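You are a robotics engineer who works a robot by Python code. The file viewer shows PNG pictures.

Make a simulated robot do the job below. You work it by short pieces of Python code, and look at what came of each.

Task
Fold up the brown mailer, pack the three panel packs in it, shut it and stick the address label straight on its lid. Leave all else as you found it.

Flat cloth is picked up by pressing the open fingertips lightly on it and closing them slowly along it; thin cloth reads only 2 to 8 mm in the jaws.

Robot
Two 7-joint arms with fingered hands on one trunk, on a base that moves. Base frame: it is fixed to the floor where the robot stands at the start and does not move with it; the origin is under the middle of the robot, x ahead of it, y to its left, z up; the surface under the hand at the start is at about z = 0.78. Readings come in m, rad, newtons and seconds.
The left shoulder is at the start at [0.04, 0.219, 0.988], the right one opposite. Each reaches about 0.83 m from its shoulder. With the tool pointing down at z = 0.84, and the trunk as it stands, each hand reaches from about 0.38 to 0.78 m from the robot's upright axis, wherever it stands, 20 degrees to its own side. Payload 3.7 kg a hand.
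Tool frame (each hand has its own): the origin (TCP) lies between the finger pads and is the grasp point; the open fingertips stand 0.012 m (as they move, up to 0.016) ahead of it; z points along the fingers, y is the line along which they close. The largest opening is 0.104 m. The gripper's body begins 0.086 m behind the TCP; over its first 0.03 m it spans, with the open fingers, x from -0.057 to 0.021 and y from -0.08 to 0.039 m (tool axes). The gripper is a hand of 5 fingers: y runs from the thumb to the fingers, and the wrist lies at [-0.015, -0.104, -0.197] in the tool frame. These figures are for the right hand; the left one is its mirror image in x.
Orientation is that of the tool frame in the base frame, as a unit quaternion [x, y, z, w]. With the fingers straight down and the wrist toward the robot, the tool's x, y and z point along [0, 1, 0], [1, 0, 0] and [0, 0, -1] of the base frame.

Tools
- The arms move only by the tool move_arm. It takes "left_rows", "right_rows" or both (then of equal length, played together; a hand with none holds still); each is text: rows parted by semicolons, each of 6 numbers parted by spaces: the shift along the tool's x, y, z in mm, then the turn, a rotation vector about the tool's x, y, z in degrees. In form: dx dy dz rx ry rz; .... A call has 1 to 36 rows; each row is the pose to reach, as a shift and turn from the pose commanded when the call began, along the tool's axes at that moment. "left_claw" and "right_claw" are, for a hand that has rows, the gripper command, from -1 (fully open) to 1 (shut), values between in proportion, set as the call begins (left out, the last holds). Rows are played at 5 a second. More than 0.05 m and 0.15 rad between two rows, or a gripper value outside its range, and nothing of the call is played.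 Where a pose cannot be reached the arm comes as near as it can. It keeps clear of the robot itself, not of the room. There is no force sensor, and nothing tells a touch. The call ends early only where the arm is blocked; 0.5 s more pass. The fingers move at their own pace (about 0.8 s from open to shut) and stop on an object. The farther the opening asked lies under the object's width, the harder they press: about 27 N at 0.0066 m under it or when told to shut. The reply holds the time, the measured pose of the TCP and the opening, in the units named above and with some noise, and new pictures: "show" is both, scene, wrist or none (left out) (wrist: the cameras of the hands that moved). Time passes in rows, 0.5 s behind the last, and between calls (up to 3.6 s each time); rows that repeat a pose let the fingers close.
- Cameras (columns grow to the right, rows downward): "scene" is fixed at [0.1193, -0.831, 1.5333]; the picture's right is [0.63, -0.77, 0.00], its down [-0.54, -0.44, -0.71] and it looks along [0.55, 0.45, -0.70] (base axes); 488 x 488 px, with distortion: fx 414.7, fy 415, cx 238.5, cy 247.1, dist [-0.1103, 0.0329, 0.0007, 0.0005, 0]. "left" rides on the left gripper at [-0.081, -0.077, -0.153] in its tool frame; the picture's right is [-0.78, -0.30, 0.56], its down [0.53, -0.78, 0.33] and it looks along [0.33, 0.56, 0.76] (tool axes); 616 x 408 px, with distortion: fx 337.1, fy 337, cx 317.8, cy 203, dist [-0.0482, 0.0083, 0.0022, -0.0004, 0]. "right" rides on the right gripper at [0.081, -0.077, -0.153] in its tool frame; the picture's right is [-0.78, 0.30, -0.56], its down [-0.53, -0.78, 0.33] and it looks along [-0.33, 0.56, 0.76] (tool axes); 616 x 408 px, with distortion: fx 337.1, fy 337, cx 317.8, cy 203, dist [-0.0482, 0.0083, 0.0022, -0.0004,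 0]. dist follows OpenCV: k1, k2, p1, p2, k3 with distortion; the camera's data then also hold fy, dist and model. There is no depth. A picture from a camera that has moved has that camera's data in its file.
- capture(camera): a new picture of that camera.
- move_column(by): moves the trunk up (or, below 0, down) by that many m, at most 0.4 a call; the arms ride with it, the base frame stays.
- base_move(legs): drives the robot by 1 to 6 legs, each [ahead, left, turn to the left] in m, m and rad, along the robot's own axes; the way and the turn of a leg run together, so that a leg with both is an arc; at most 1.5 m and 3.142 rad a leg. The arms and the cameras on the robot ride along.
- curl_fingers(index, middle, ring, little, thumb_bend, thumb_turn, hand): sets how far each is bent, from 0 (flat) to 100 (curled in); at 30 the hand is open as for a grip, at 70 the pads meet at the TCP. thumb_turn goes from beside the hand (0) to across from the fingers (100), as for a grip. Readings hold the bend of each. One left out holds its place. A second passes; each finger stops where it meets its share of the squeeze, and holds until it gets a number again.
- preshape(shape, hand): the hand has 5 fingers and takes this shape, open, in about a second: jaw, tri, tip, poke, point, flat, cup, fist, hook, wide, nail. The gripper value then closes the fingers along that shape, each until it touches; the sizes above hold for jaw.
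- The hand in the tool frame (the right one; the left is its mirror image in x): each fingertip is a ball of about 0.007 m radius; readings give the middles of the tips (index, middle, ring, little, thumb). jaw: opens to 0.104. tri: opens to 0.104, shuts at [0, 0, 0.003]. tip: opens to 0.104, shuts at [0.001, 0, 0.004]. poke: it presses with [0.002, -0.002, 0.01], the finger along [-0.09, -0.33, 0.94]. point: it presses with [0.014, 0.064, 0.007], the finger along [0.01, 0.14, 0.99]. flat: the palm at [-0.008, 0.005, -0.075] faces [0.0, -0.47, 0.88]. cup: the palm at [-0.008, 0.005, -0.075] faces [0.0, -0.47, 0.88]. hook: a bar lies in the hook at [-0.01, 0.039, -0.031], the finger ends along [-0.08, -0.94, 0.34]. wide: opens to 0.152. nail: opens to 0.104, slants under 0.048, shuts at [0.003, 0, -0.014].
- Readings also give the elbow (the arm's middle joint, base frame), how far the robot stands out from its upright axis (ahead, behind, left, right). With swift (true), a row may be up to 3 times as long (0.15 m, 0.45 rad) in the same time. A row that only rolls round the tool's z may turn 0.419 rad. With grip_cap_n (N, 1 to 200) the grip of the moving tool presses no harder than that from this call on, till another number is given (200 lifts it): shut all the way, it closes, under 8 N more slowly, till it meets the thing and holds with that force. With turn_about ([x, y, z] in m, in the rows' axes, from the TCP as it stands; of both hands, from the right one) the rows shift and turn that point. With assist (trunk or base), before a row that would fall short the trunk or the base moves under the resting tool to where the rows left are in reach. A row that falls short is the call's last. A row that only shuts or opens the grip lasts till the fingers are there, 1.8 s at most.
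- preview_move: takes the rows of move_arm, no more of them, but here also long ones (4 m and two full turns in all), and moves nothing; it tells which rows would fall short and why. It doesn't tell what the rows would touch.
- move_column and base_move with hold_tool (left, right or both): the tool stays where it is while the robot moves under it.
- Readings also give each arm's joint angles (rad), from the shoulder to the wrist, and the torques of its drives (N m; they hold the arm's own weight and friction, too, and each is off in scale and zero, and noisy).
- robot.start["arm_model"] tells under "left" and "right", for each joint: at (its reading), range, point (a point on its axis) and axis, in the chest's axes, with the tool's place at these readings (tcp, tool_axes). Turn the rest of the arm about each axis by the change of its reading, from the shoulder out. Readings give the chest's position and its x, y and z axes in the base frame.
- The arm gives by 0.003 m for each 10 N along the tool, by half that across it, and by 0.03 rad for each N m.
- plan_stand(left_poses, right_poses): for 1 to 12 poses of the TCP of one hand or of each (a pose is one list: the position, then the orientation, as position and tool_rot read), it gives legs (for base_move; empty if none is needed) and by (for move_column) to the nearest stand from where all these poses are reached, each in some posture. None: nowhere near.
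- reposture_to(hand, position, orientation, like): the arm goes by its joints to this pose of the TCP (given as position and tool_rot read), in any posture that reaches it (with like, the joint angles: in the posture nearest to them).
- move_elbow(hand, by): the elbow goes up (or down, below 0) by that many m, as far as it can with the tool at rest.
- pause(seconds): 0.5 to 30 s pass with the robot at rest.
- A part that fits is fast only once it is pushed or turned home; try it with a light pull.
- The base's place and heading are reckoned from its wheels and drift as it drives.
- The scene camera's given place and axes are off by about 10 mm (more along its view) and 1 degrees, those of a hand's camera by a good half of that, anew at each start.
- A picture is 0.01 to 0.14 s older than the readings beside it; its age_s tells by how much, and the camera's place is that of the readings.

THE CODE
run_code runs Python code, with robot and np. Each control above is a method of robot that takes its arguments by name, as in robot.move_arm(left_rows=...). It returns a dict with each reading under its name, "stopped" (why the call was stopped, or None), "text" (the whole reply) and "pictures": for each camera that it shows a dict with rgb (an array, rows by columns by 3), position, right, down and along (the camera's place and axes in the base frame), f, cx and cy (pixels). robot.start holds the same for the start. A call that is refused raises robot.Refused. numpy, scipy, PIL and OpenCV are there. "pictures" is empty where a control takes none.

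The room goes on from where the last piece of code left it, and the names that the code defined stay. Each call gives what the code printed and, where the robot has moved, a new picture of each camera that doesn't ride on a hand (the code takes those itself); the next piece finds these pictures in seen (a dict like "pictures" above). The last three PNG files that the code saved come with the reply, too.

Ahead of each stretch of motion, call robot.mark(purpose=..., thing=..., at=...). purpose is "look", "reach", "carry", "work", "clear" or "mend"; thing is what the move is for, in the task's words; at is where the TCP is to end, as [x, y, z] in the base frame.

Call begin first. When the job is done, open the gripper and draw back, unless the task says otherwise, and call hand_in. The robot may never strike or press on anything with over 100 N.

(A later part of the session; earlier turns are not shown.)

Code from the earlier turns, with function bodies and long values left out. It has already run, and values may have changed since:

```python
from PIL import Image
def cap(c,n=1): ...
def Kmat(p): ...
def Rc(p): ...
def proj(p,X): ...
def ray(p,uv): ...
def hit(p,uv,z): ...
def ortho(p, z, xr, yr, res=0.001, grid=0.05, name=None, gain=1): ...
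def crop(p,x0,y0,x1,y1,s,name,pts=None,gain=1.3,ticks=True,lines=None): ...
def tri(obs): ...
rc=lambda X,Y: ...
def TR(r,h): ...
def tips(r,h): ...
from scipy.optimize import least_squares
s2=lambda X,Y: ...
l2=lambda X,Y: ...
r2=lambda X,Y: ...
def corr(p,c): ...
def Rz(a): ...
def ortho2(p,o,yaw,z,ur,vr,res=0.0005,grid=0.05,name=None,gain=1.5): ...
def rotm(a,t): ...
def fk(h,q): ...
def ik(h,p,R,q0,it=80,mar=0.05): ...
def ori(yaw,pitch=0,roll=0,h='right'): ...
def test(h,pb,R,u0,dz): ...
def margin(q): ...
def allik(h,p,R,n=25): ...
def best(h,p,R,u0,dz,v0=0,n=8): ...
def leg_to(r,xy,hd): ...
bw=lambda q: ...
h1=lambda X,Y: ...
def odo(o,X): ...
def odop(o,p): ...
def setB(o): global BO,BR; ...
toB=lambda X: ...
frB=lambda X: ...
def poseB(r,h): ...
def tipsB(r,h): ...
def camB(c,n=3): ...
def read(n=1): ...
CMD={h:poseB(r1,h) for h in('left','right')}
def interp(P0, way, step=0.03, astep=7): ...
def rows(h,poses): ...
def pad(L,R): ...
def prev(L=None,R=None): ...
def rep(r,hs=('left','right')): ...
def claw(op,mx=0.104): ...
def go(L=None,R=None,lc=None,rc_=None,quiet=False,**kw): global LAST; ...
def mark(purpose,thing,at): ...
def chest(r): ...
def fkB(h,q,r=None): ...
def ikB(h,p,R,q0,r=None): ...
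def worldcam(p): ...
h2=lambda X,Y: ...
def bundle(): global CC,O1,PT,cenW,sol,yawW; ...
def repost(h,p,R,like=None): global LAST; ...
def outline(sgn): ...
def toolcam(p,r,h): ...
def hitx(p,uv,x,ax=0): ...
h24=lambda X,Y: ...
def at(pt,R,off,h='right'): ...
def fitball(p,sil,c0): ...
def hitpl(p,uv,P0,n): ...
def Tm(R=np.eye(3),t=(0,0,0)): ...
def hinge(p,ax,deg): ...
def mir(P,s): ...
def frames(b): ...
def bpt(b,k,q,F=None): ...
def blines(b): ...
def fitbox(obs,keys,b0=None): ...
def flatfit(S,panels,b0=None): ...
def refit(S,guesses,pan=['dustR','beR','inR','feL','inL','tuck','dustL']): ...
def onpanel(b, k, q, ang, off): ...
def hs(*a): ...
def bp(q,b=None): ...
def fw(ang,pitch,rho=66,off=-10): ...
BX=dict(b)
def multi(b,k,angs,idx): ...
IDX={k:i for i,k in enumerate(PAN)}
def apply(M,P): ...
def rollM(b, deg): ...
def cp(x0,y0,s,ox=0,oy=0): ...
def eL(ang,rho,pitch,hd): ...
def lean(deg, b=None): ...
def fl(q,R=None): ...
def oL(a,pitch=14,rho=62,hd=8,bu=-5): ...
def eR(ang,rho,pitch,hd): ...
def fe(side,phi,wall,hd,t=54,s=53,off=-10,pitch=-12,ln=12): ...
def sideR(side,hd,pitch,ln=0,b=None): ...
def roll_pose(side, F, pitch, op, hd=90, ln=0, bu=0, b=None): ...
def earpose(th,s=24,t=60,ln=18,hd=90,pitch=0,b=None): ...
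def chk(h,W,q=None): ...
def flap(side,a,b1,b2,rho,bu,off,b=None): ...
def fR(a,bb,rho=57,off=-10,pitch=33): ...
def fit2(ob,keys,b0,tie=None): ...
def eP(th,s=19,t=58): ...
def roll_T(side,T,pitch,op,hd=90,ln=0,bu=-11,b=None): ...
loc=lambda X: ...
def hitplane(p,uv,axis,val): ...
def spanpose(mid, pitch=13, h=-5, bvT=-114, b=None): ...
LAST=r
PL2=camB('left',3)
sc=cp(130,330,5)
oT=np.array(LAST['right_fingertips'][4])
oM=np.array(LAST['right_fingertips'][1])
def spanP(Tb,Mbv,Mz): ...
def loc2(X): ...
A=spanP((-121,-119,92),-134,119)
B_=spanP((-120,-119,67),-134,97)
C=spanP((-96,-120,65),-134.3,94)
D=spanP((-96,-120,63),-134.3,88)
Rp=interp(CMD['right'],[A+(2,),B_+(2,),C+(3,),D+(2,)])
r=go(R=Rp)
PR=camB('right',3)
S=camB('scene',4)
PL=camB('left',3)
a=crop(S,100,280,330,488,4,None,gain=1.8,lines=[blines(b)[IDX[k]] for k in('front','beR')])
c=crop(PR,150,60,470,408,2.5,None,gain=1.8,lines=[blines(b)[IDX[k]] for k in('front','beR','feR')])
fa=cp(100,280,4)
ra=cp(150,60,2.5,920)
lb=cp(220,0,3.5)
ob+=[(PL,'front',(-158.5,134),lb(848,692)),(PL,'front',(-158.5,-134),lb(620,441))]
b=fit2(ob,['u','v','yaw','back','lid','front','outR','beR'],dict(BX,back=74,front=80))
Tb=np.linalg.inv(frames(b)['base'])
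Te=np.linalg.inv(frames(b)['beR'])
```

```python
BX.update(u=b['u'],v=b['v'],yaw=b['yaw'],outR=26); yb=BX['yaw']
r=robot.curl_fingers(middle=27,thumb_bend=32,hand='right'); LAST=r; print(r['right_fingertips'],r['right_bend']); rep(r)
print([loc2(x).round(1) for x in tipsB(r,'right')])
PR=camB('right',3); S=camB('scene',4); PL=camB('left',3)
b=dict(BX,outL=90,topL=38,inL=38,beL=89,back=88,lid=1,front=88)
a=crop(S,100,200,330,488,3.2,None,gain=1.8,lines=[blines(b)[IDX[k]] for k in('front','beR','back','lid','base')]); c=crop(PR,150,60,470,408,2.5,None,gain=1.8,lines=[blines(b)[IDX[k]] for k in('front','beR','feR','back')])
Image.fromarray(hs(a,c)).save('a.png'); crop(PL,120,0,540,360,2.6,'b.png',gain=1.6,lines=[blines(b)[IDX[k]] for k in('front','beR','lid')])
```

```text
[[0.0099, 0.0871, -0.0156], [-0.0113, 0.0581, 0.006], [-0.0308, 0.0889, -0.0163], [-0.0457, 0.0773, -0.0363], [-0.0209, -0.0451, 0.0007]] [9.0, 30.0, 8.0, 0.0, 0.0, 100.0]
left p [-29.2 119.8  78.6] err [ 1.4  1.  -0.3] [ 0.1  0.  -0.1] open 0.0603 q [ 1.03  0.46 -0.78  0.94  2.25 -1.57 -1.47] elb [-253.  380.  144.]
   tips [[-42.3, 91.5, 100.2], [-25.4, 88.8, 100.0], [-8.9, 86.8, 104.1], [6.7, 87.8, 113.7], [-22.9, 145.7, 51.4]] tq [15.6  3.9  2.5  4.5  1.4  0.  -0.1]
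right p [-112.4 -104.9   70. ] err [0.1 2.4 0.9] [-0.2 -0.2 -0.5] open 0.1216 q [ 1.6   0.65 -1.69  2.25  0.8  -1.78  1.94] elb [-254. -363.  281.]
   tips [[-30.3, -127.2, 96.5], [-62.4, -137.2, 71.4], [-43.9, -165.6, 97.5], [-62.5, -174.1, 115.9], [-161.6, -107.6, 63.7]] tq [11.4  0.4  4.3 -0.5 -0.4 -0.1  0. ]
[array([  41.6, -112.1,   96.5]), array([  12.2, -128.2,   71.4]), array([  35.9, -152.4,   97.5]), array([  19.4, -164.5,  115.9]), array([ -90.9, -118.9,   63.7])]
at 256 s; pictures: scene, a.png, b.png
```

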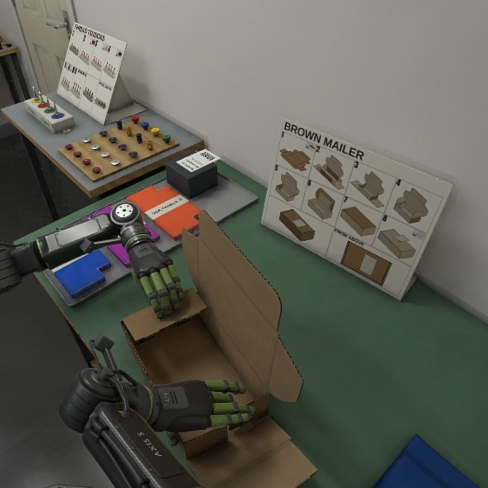

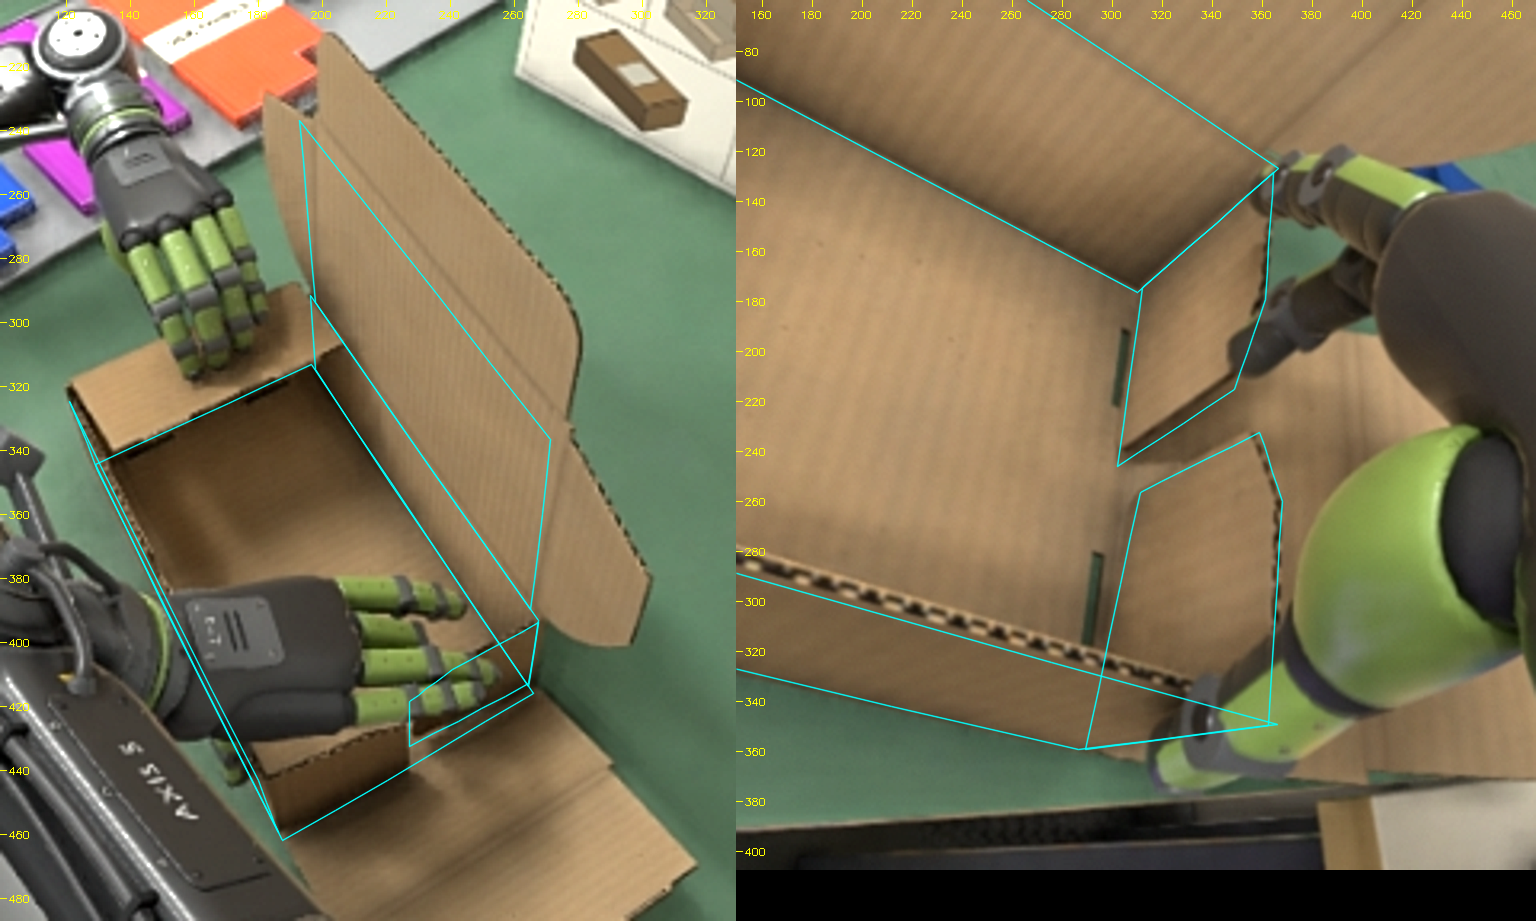

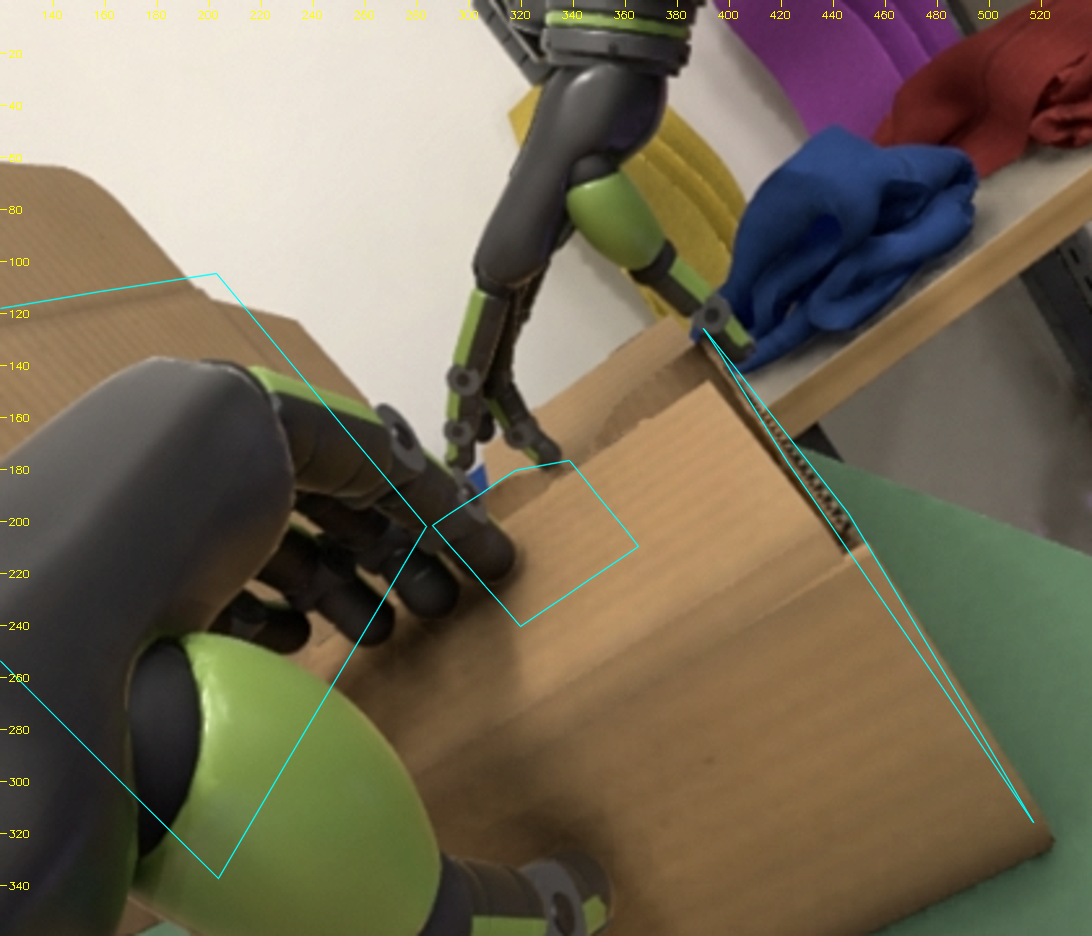

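```python
PR=camB('right',2); a0=crop(PR,280,100,440,260,4,None,gain=1.8)
Lp=interp(CMD['left'],[roll_T('L',T,p,0.052,hd) for T,p,hd in [((151,51),37,90),((150,48),31,90),((150,45),25,91)]],astep=8)
mark('work','brown mailer left side wall',roll_pose('L',(122,35),0,0.013,92)[0])
r=go(L=Lp,lc=claw(0.052)); rep(r,['right']); print([loc2(x).round(1) for x in tipsB(r,'right')],r['right_bend']); print([loc2(x).round(1) for x in tipsB(r,'left')])
PR=camB('right',3); S=camB('scene',4); PL=camB('left',3)
a=crop(S,100,230,330,488,3.2,None,gain=1.8); c=crop(PR,0,0,470,408,2,None,gain=1.8)
Image.fromarray(hs(a,c)).save('a.png'); Image.fromarray(hs(a0,crop(PL,200,60,540,400,2.4,None,gain=1.6))).save('b.png')
```

```text
left p [-34.3 112.6  61.4] err [ 1.8  0.3 -0.7] [ 0.  -0.1  0.1] open 0.0471 q [ 1.08  0.51 -0.88  1.15  2.04 -1.46 -1.3 ] elb [-252.  392.  154.]
   tips [[-47.0, 83.5, 72.1], [-29.9, 80.1, 71.5], [-12.5, 81.1, 73.1], [3.2, 82.1, 84.8], [-29.1, 135.0, 47.8]] tq [15.1  3.6  2.8  3.4  1.   0.  -0.2]
right p [-111.5 -106.    68.9] err [ 0.9  1.3 -0.2] [ 0.  -0.1 -0.6] open 0.1145 q [ 1.59  0.65 -1.7   2.25  0.8  -1.78  1.94] elb [-251. -362.  285.]
   tips [[-29.5, -128.6, 95.1], [-53.1, -141.0, 74.4], [-43.2, -166.9, 96.0], [-61.7, -175.5, 114.4], [-154.9, -117.5, 64.9]] tq [11.3 -0.2  4.4 -0.2 -0.6 -0.1 -0. ]
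[array([  42.8, -113.3,   95.1]), array([  22.1, -130.1,   74.4]), array([  36.9, -153.6,   96. ]), array([  20.5, -165.7,  114.4]), array([ -82.4, -127.3,   64.9])] [9.0, 25.0, 8.0, 0.0, 33.0, 100.0]
[array([-16.5,  91.1,  72.1]), array([ 0.9, 91.2, 71.5]), array([17.8, 95.6, 73.1]), array([33. , 99.7, 84.8]), array([ -9.2, 145.2,  47.8])]
at 258 s; pictures: scene, a.png, b.png
```

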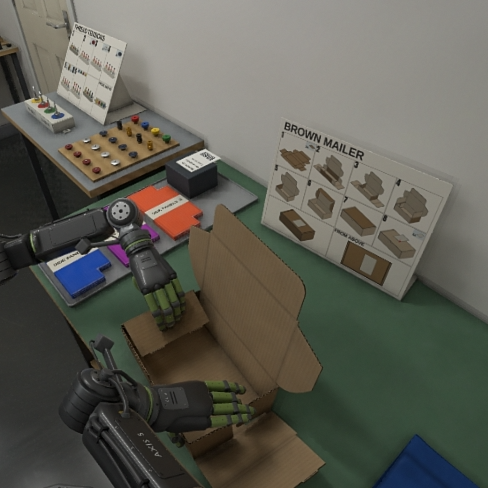

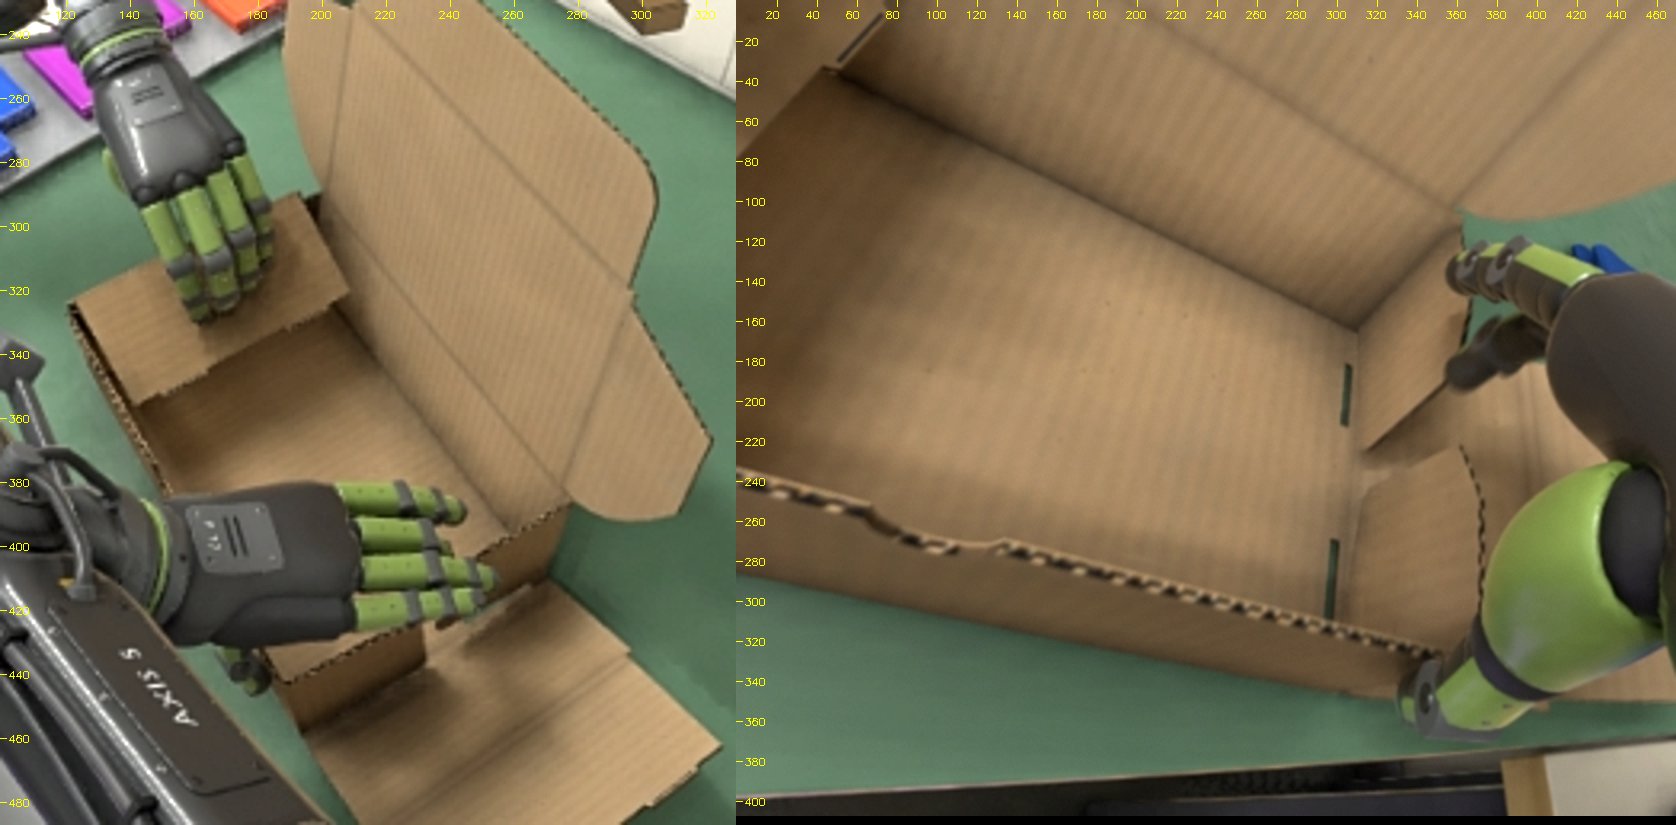

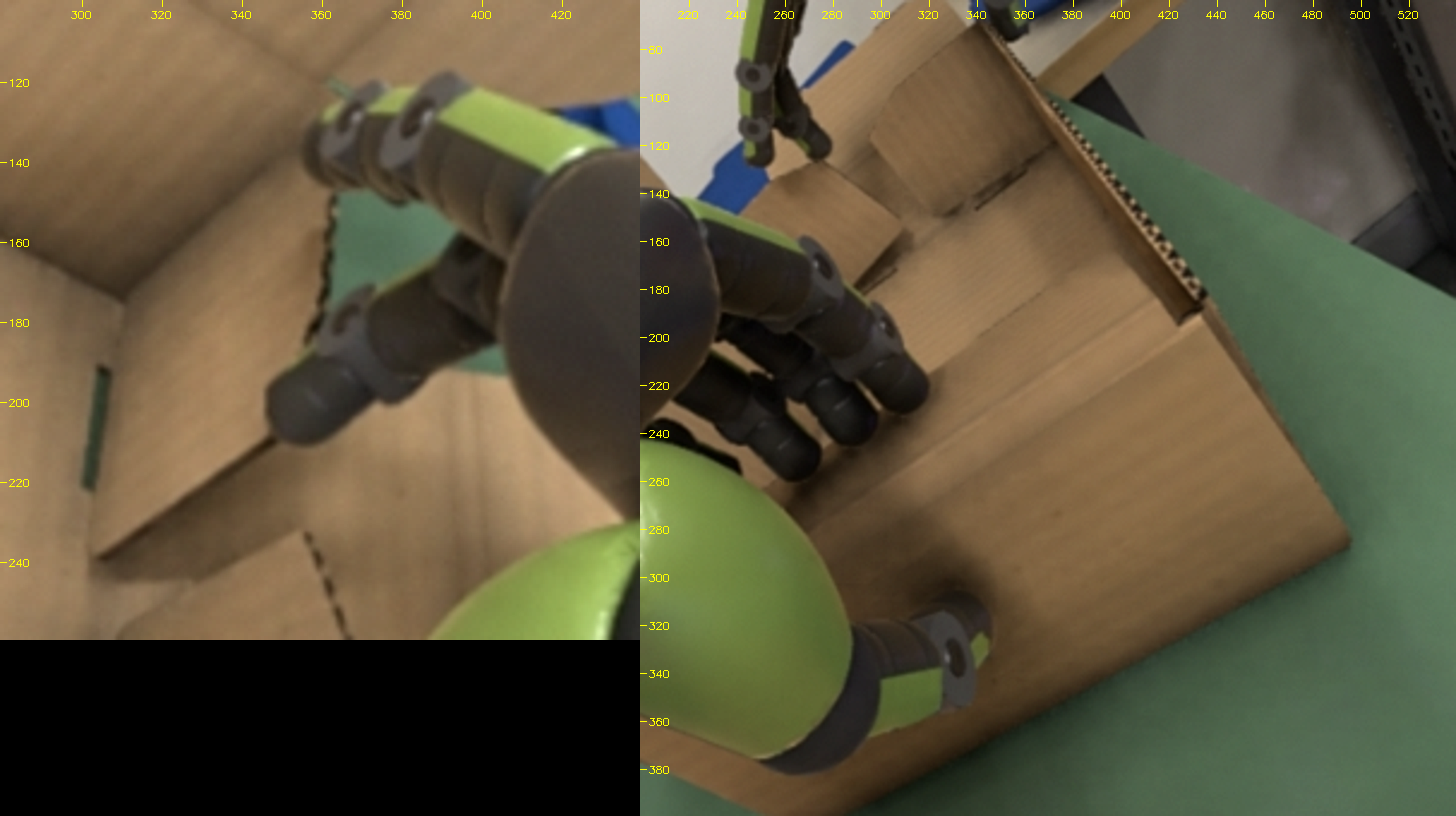

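```python
fa=cp(100,230,3.2); ra=cp(0,0,2,736); lb=cp(200,60,2.4,640)
ob=[(PR,'base',(60,-131.3),ra(1349,366)),(PR,'base',(26.3,-131.3),ra(1344,425)),(PR,'base',(-26.3,-131.3),ra(1334,540)),(PR,'base',(80.5,-133),ra(1358,332)),(PR,'beR',(84,-212),ra(1363,452)),(PR,'back',(158.5,-127),ra(1456,209)),(PR,'feR',(-141,-212),ra(1462,446))]
ob+=[(S,'dustR',(286,-196),fa(713,439)),(S,'inR',(75.5,-298),fa(721,746)),(S,'outR',(82,-215),fa(629,655)),(S,'front',(-158.5,134),fa(68,309)),(S,'back',(158.5,134),fa(321,192)),(S,'back',(158.5,-134),fa(572,503)),(S,'front',(-158.5,-134),fa(285,684)),(S,'inL',(-75.5,298),fa(137,403)),(S,'inL',(75.5,298),fa(349,292))]
ob+=[(PL,'front',(-158.5,134),lb(1199,301)),(PL,'outL',(-82,139),lb(1349,541)),(PL,'inL',(-75.5,298),lb(1129,264))]
b=fit2(ob,['u','v','yaw','back','lid','front','outR','beR','feR','outL','topL'],dict(BX,back=80,front=88,outL=90,topL=55),{'inL':'topL'})
Tb=np.linalg.inv(frames(b)['base']); print([((Tb[:3,:3]@p+Tb[:3,3])*1000).round(1) for p in tipsB(LAST,'right')]); print([((Tb[:3,:3]@p+Tb[:3,3])*1000).round(1) for p in tipsB(LAST,'left')])
a=crop(S,100,230,330,488,3.2,None,gain=1.8,lines=blines(b)); c=crop(PR,260,80,420,260,5,None,gain=1.8,lines=[blines(b)[IDX[k]] for k in('beR','feR')])
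Image.fromarray(hs(a,c)).save('a.png'); crop(PL,200,40,540,400,2.6,'b.png',gain=1.6,lines=blines(b))
```

```text
{'u': -43.9, 'v': -10.9, 'yaw': -9.0, 'back': 79.4, 'lid': -1.3, 'front': 86.6, 'outR': 25.6, 'beR': 93.1, 'feR': 85.6, 'outL': 84.4, 'topL': 59.5} res [0.6, -0.5, 0.4, 0.9, 0.4, 0.2, -1.0, 0.3, -0.3, 0.8, -1.6, -0.8, 0.6, -3.2, 0.3, 0.5, -0.9, 0.1, -0.4, 0.2, 0.0, 0.9, 0.5, -0.5, -0.9, -0.8, -2.1, -0.5, -1.3, 0.5, -0.2, 0.2, -1.5, -4.9, 0.6, 0.3, -1.6, 0.6]
[array([  32.6, -114. ,   95.1]), array([  11.2, -129.9,   74.4]), array([  25., -154.,   96.]), array([   8.1, -165.3,  114.4]), array([ -93. , -122.6,   64.9])]
[array([-17.7,  92.8,  72.1]), array([-0.4, 92.1, 71.5]), array([16.7, 95.8, 73.1]), array([32.1, 99.2, 84.8]), array([ -8.1, 146.5,  47.8])]
at 258 s; pictures: a.png, b.png
```

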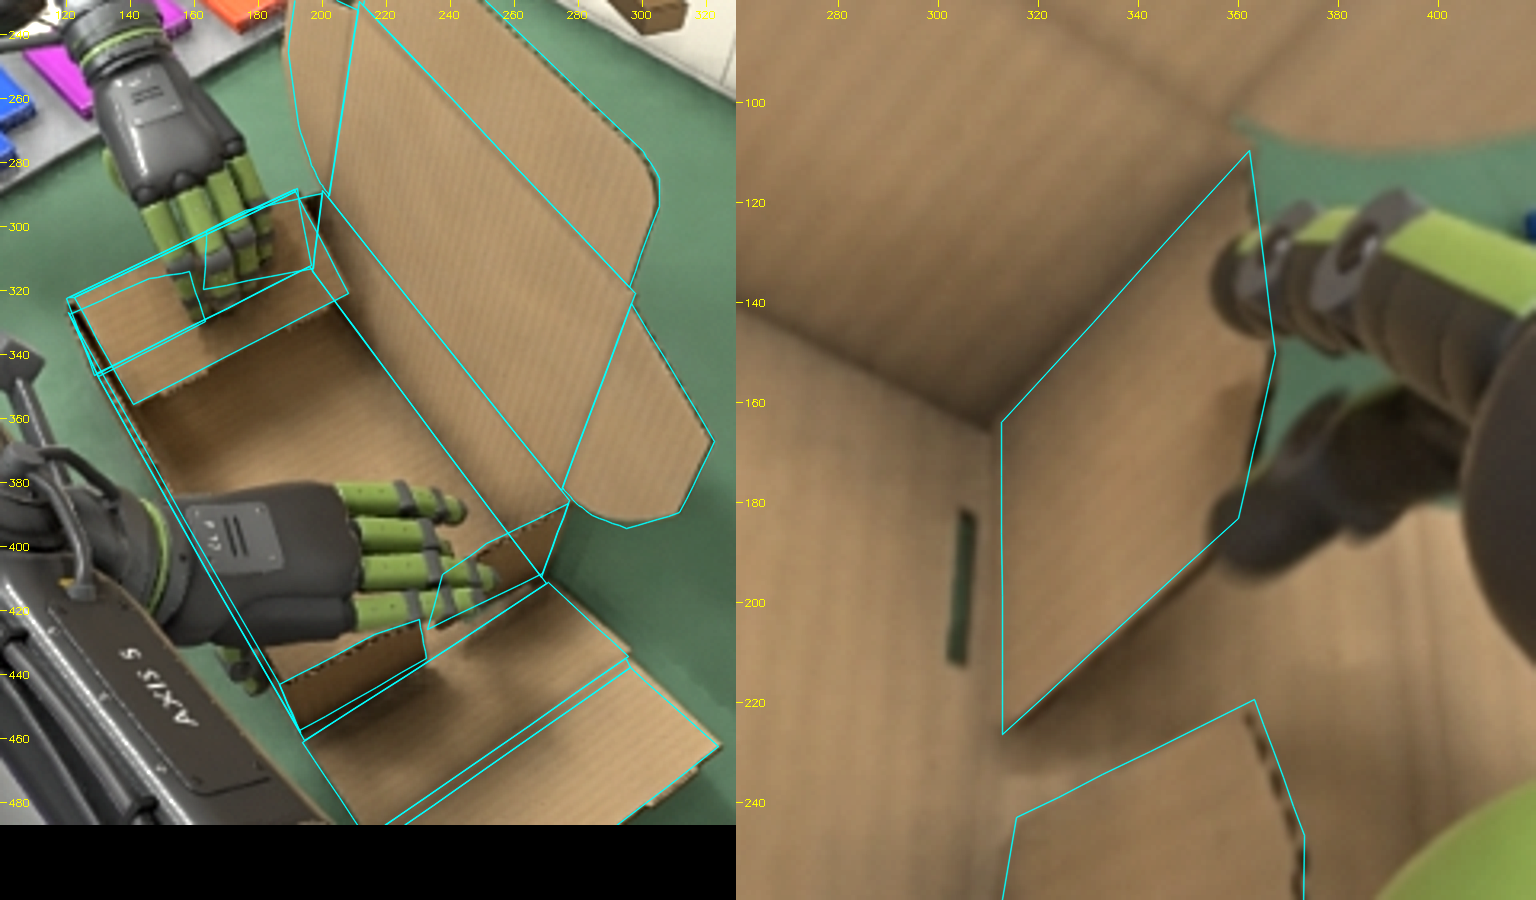

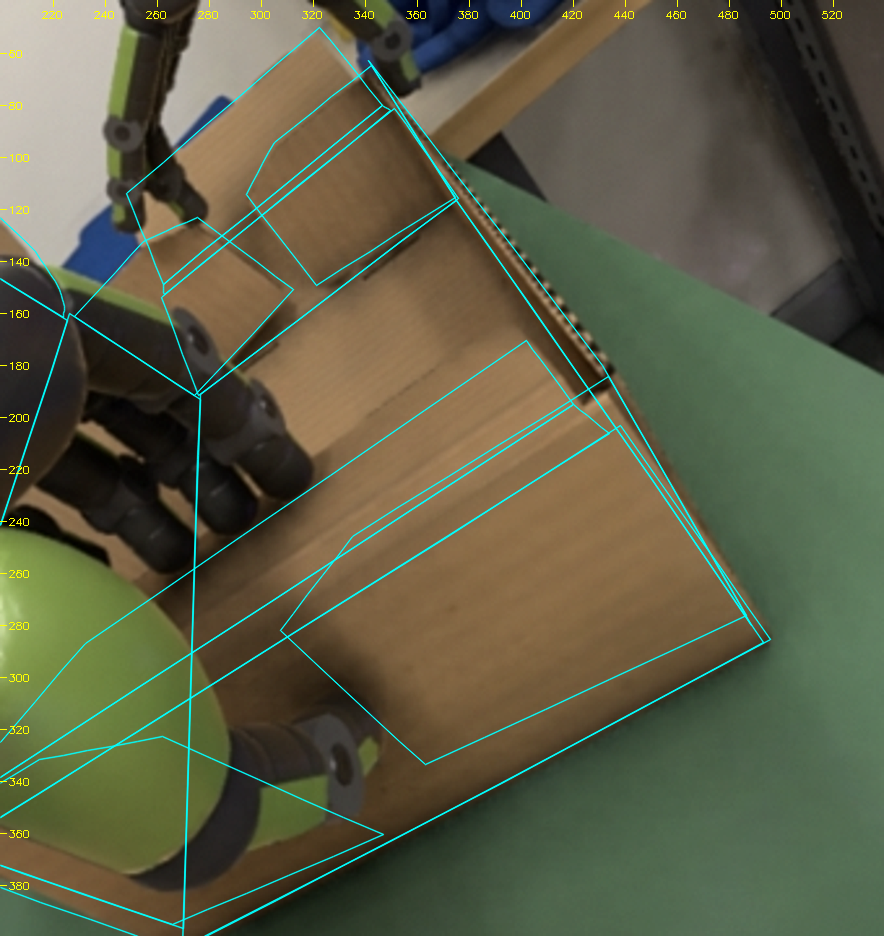

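```python
BX.update(u=b['u'],v=b['v'],yaw=b['yaw']); yb=BX['yaw']
oT=np.array(LAST['right_fingertips'][4]); oM=np.array(LAST['right_fingertips'][1]); print(oT,oM)
Tb0=loc2(CMD['right'][0]+CMD['right'][1]@oT); print(Tb0)
A=spanP((Tb0[0],-120,Tb0[2]+1),-131,90)
mark('mend','brown mailer back wall',A[0])
r=go(R=interp(CMD['right'],[A+(2,)]),quiet=True)
r=robot.curl_fingers(middle=2,hand='right'); LAST=r; print(r['right_fingertips'],r['right_bend']); print([loc2(x).round(1) for x in tipsB(r,'right')])
PR=camB('right',3); S=camB('scene',2)
b.update(back=79.4)
a=crop(S,170,340,330,488,4,None,gain=1.8,lines=[blines(b)[IDX[k]] for k in('beR','feR')]); c=crop(PR,260,80,440,280,4,None,gain=1.8,lines=[blines(b)[IDX[k]] for k in('beR','feR')],pts=tipsB(r,'right'))
Image.fromarray(hs(a,c)).save('a.png')
```

```text
[-0.027 -0.036 -0.   ] [-0.011  0.068  0.003]
[ -93.532 -124.441   65.166]
[-15.5  15.1] [   8.1 -131.    90. ]
[[0.0099, 0.0871, -0.0156], [-0.0103, 0.1, -0.0141], [-0.0308, 0.0889, -0.0163], [-0.0457, 0.0773, -0.0363], [-0.0277, -0.0356, 0.0013]] [9.0, 5.0, 8.0, 0.0, 13.0, 100.0]
[array([  26.7, -115.2,  110.7]), array([  33.5, -138.2,  112.5]), array([  17. , -154.8,  111.8]), array([  -2.7, -164.7,  128.2]), array([ -93.7, -120. ,   63.3])]
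at 260 s; pictures: scene, a.png
```

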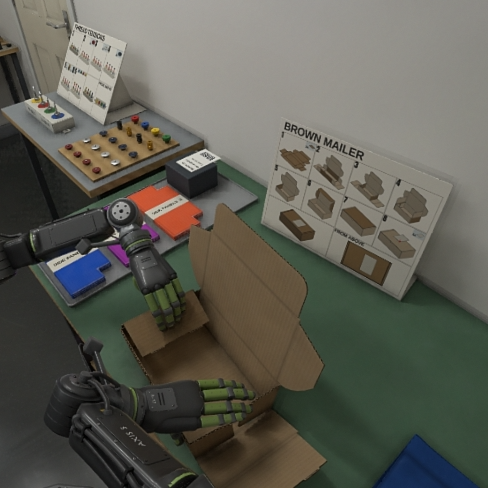

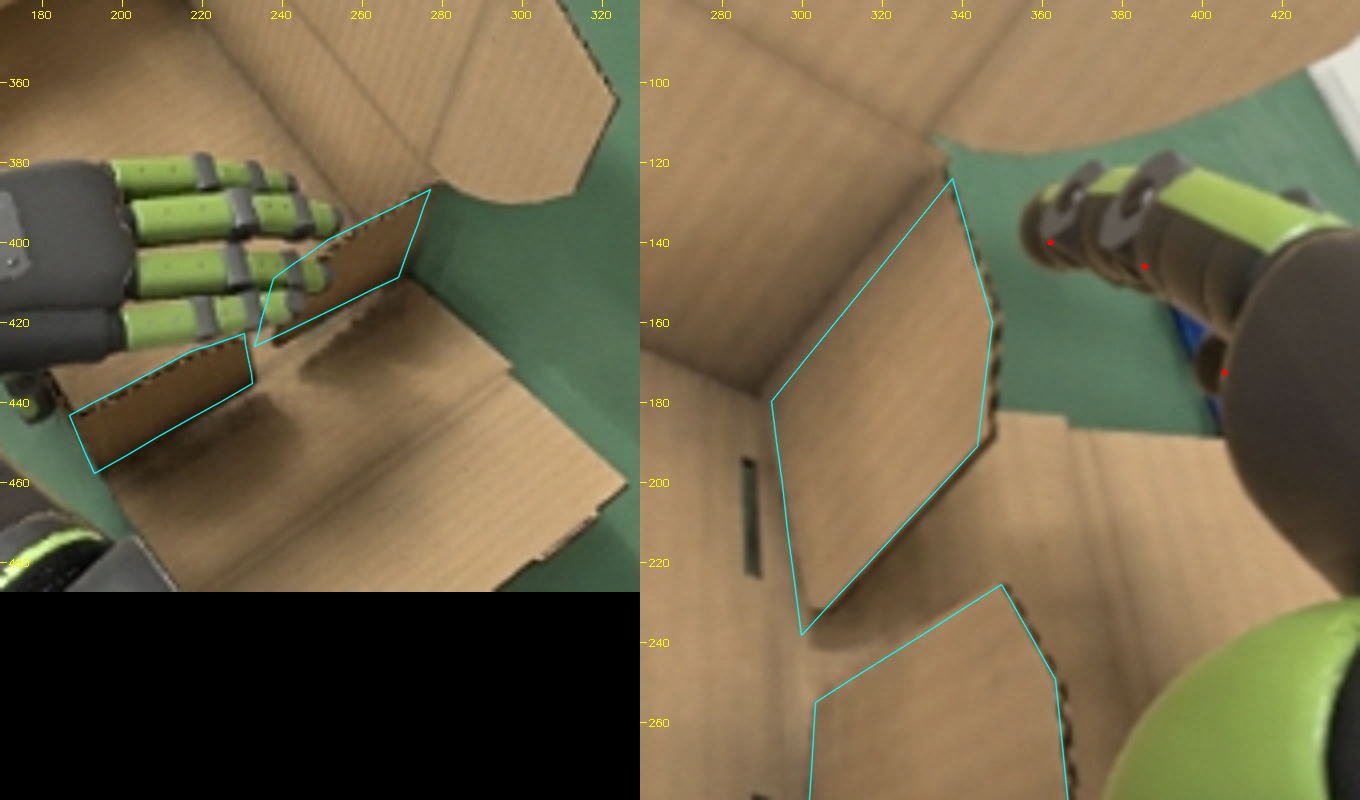

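```python
r=robot.curl_fingers(thumb_bend=25,hand='right'); LAST=r; print(r['right_fingertips'],r['right_bend']); print([loc2(x).round(1) for x in tipsB(r,'right')])
PR=camB('right',4); S=camB('scene',5); PL=camB('left',3)
a=crop(S,170,360,330,488,5,None,gain=1.8); c=crop(PR,260,90,440,360,3.2,None,gain=1.8)
Image.fromarray(hs(a,c)).save('a.png'); crop(PL,200,30,500,300,3.5,'b.png',gain=1.6)
```

```text
[[0.0099, 0.0871, -0.0156], [-0.0099, 0.1046, -0.0163], [-0.0308, 0.0889, -0.0163], [-0.0457, 0.0773, -0.0363], [-0.0315, -0.0454, -0.0021]] [9.0, 2.0, 8.0, 0.0, 32.0, 100.0]
[array([  26.7, -115. ,  110.7]), array([  37.5, -138.6,  115.8]), array([  17.2, -154.6,  111.7]), array([  -2.5, -164.5,  128.1]), array([-104.5, -120.9,   63.9])]
at 261 s; pictures: scene, a.png, b.png
```

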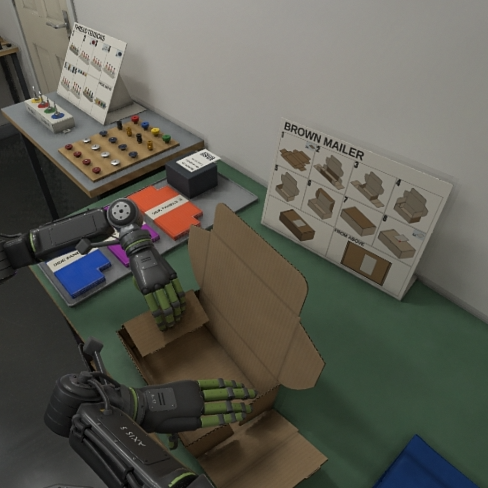

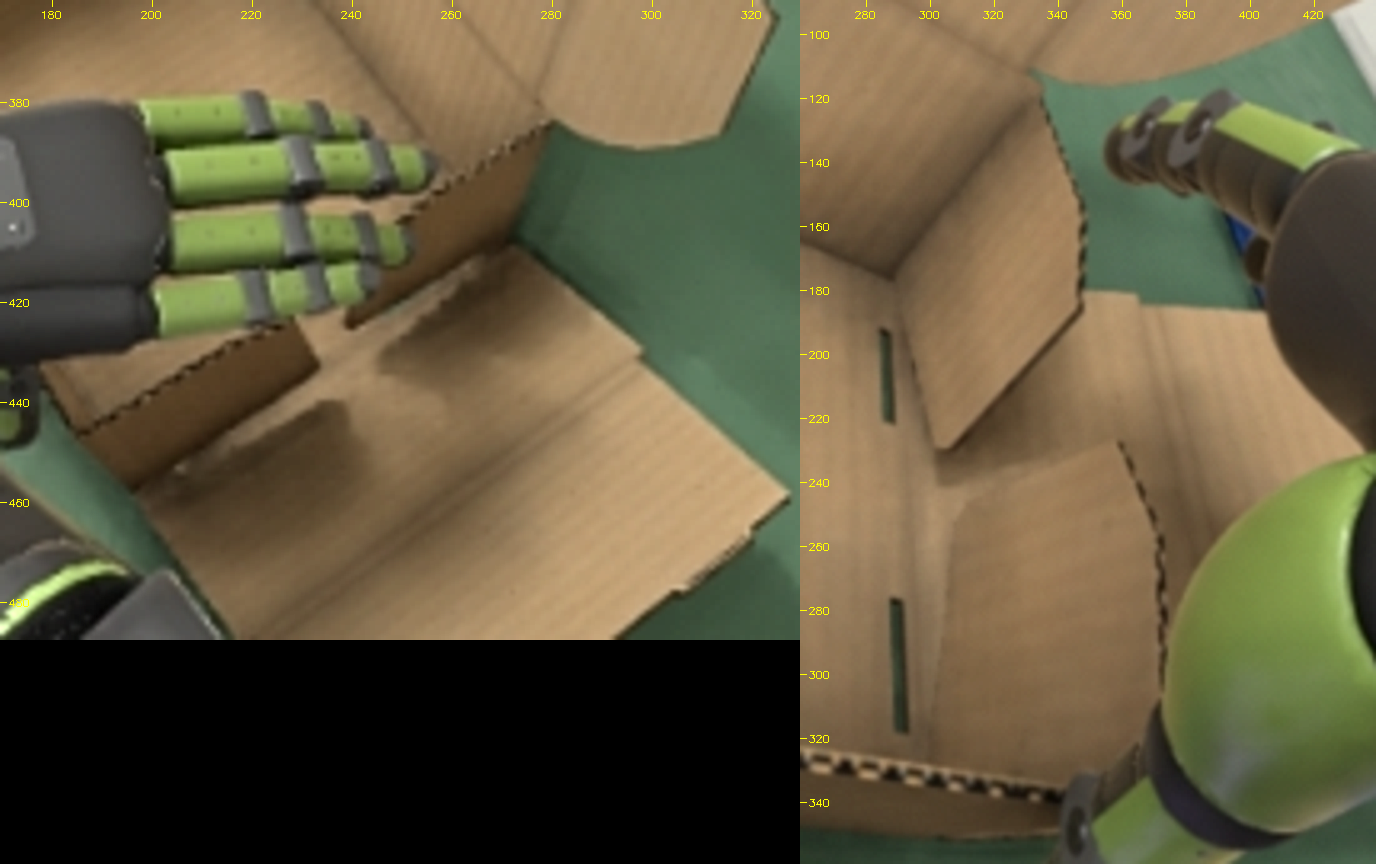

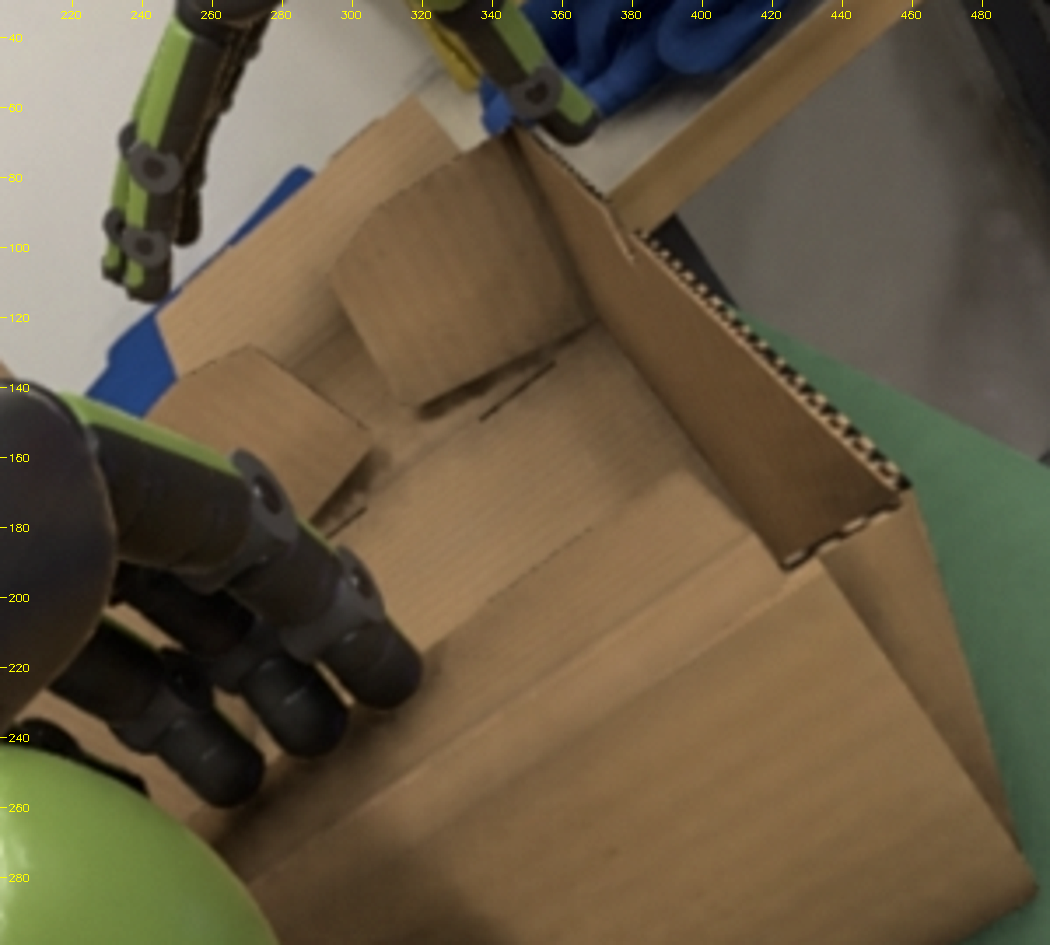

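```python
fa=cp(170,360,5); ra=cp(260,90,3.2,800); lb=cp(200,30,3.5)
ob=[(PR,'base',(60,-131.3),ra(886,329)),(PR,'base',(26.3,-131.3),ra(890,422)),(PR,'base',(-26.3,-131.3),ra(896,599)),(PR,'base',(-60,-131.3),ra(901,732)),(PR,'base',(80.5,-133),ra(894,276)),(PR,'beR',(84,-212),ra(945,450)),(PR,'back',(158.5,-127),ra(1028,70)),(PR,'feR',(-141,-212),ra(1119,441)),(PR,'beR',(141,-212),ra(1079,310))]
ob+=[(S,'inR',(75.5,-298),fa(789,492)),(S,'outR',(82,-215),fa(642,352)),(S,'back',(158.5,-134),fa(553,122)),(S,'front',(-158.5,-134),fa(78,437)),(S,'beR',(84,-212),fa(347,325))]
ob+=[(PL,'front',(-158.5,134),lb(898,492)),(PL,'outL',(-82,139),lb(1036,888)),(PL,'inL',(-75.5,298),lb(686,470)),(PL,'front',(-158.5,-134),lb(515,131)),(PL,'beR',(141,-212),lb(250,346)),(PL,'beR',(84,-212),lb(374,436)),(PL,'feR',(-84,-212),lb(410,410)),(PL,'base',(-26.3,-131.3),lb(481,420)),(PL,'base',(-60,-131.3),lb(553,364))]
b=fit2(ob,['u','v','yaw','back','front','outR','beR','feR'],dict(b,front=77))
Tb=np.linalg.inv(frames(b)['base']); print([((Tb[:3,:3]@p+Tb[:3,3])*1000).round(1) for p in tipsB(LAST,'right')]); print([((Tb[:3,:3]@p+Tb[:3,3])*1000).round(1) for p in tipsB(LAST,'left')])
for nm,o in [('be chamfer lo',[(PR,ra(1081,310)),(PL,lb(250,346))]),('be hinge top',[(PR,ra(1040,98)),(S,fa(551,123))])]:
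    X,res=tri(o); print(nm,((Tb[:3,:3]@X+Tb[:3,3])*1000).round(1),res)
rep(LAST)
crop(PR,0,0,470,408,2,'a.png',gain=2,lines=[blines(b)[IDX[k]] for k in('beR','feR','inL','front')]); crop(S,105,270,235,370,9,'b.png',gain=2.0)
```

```text
{'u': -40.9, 'v': -10.9, 'yaw': -7.7, 'back': 78.6, 'front': 77.9, 'outR': 26.0, 'beR': 90.1, 'feR': 86.4} res [0.2, -0.3, 0.0, -0.2, 0.1, -1.1, 0.0, -0.8, -1.4, 0.9, -1.0, 2.5, -0.7, 0.6, 0.2, -4.2, 0.3, -1.6, 0.1, -0.3, 0.3, 0.7, -0.5, -1.2, -1.1, -1.0, -1.9, 0.9, -0.9, -5.5, -0.6, 0.1, 4.0, 6.8, -0.8, -6.6, -0.3, -3.1, 1.4, -1.8, -3.5, -1.1, -0.3, -0.9, 1.0, -1.7]
[array([  21.1, -116. ,  110.7]), array([  31.3, -139.9,  115.8]), array([  10.7, -155.4,  111.7]), array([  -9.3, -164.9,  128.1]), array([-110.3, -119. ,   63.9])]
[array([-18.1,  93.5,  70.7]), array([-1.6, 92.9, 70.9]), array([15.9, 94.8, 73.1]), array([ 31.5, 100.4,  84.2]), array([ -7.4, 149.5,  46.1])]
be chamfer lo [  19.5 -138.5   70.6] [array([-0. ,  0.1]), array([-0., -0.])]
be hinge top [  95.4 -135.2   72.6] [array([-0.1, -0.6]), array([-0.1,  0.3])]
left p [-34.2 112.4  61.4] err [ 1.8  0.1 -0.7] [-0.1 -0.   0.1] open 0.0452 q [ 1.07  0.51 -0.88  1.15  2.04 -1.45 -1.32] elb [-253.  393.  158.]
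   tips [[-46.4, 84.2, 70.7], [-30.1, 81.3, 70.9], [-12.5, 80.9, 73.1], [3.7, 84.4, 84.2], [-28.3, 138.3, 46.1]] tq [15.   3.6  2.8  3.4  0.9  0.  -0.2]
right p [-112.5 -104.1   73.4] err [-0.5  0.7 -1.7] [ 0.2  0.3 -0.3] open 0.1247 q [ 1.61  0.57 -1.79  2.28  0.7  -1.88  2.08] elb [-239. -343.  292.]
   tips [[-35.4, -128.7, 110.7], [-28.5, -153.7, 115.8], [-51.0, -166.3, 111.7], [-72.1, -173.1, 128.1], [-166.0, -114.1, 63.9]] tq [12.8  0.   5.   0.3 -0.8 -0.5  0.1]
at 261 s; pictures: a.png, b.png
```

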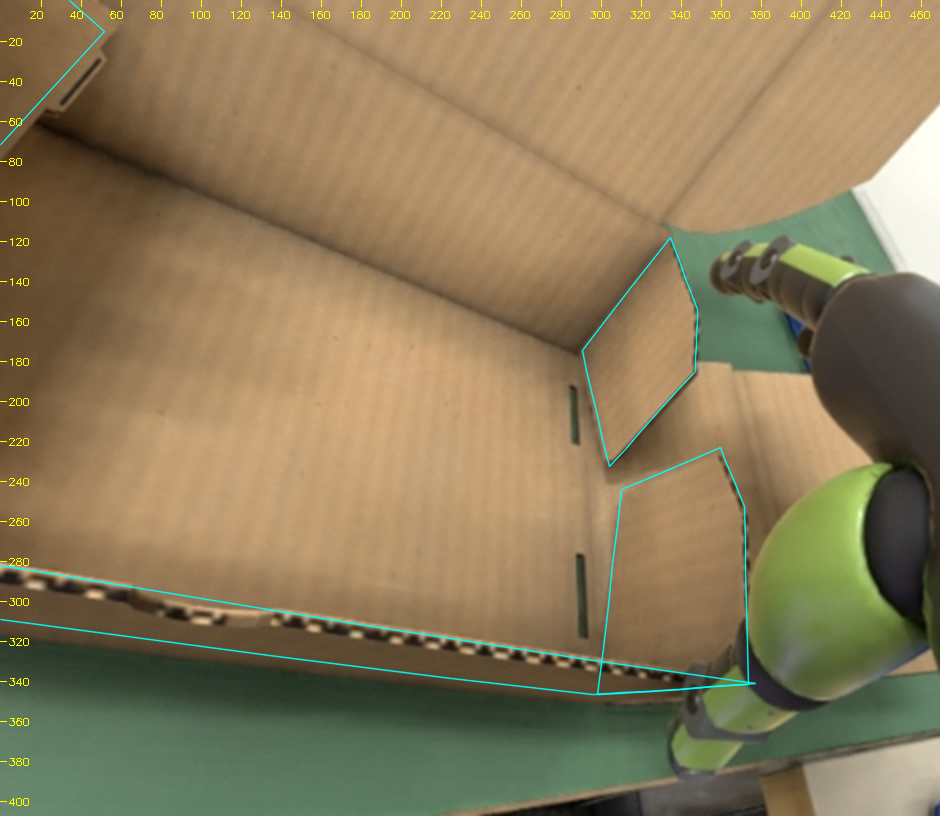

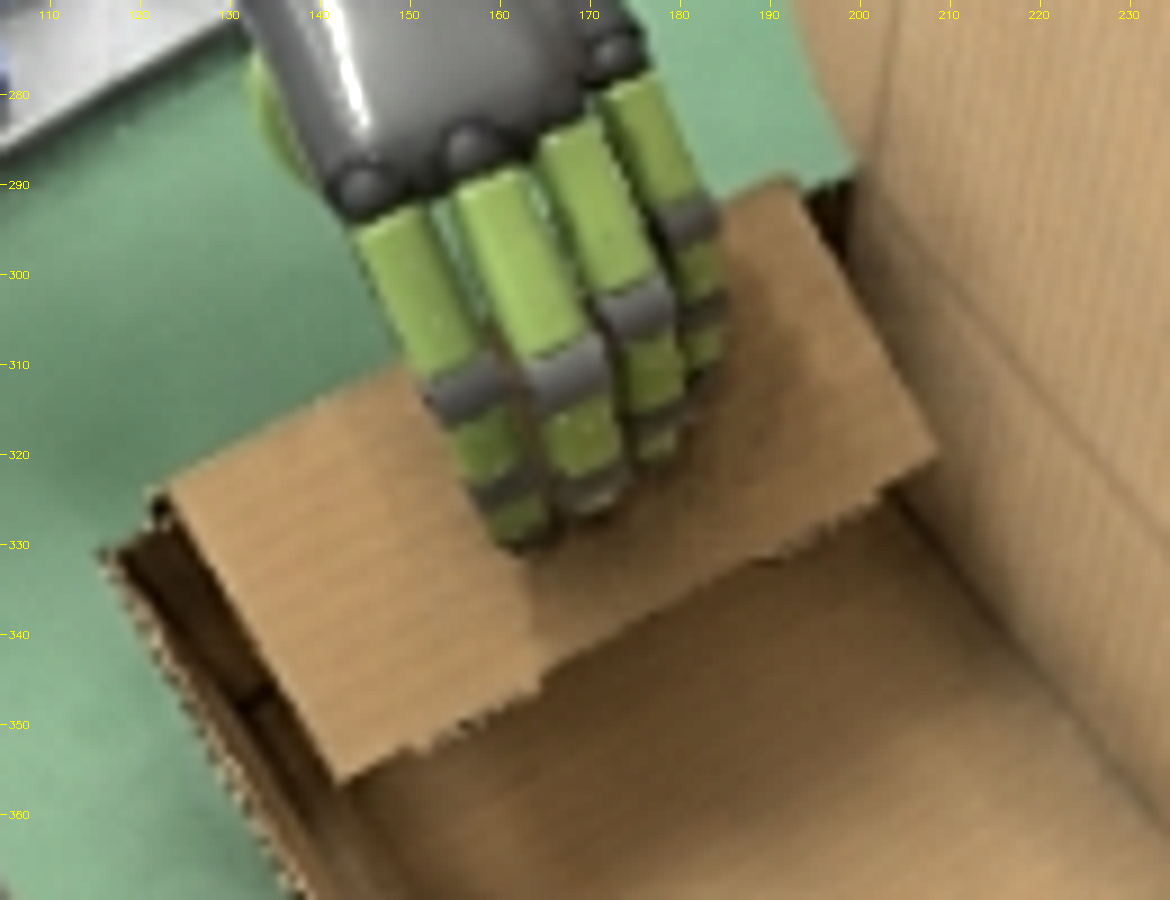

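```python
BX.update(u=b['u'],v=b['v'],yaw=b['yaw']); yb=BX['yaw']
PR=camB('right',2); PL=camB('left',2)
P=poseB(LAST,'right'); c=[P[0]+P[1]@np.array(o) for o in ([-0.0166,-0.0581,-0.0009],[-0.0315,-0.0454,-0.0021])]
Image.fromarray(hs(crop(PR,260,280,440,408,4,None,gain=1.8,pts=c),crop(PL,300,20,420,120,5,None,gain=1.6,pts=c))).save('a.png'); print(proj(PR,c),proj(PL,c))
```

```text
[[313.208 387.155]
 [344.404 371.467]] [[376.761  65.563]
 [364.983  63.681]]
at 261 s; pictures: a.png
```

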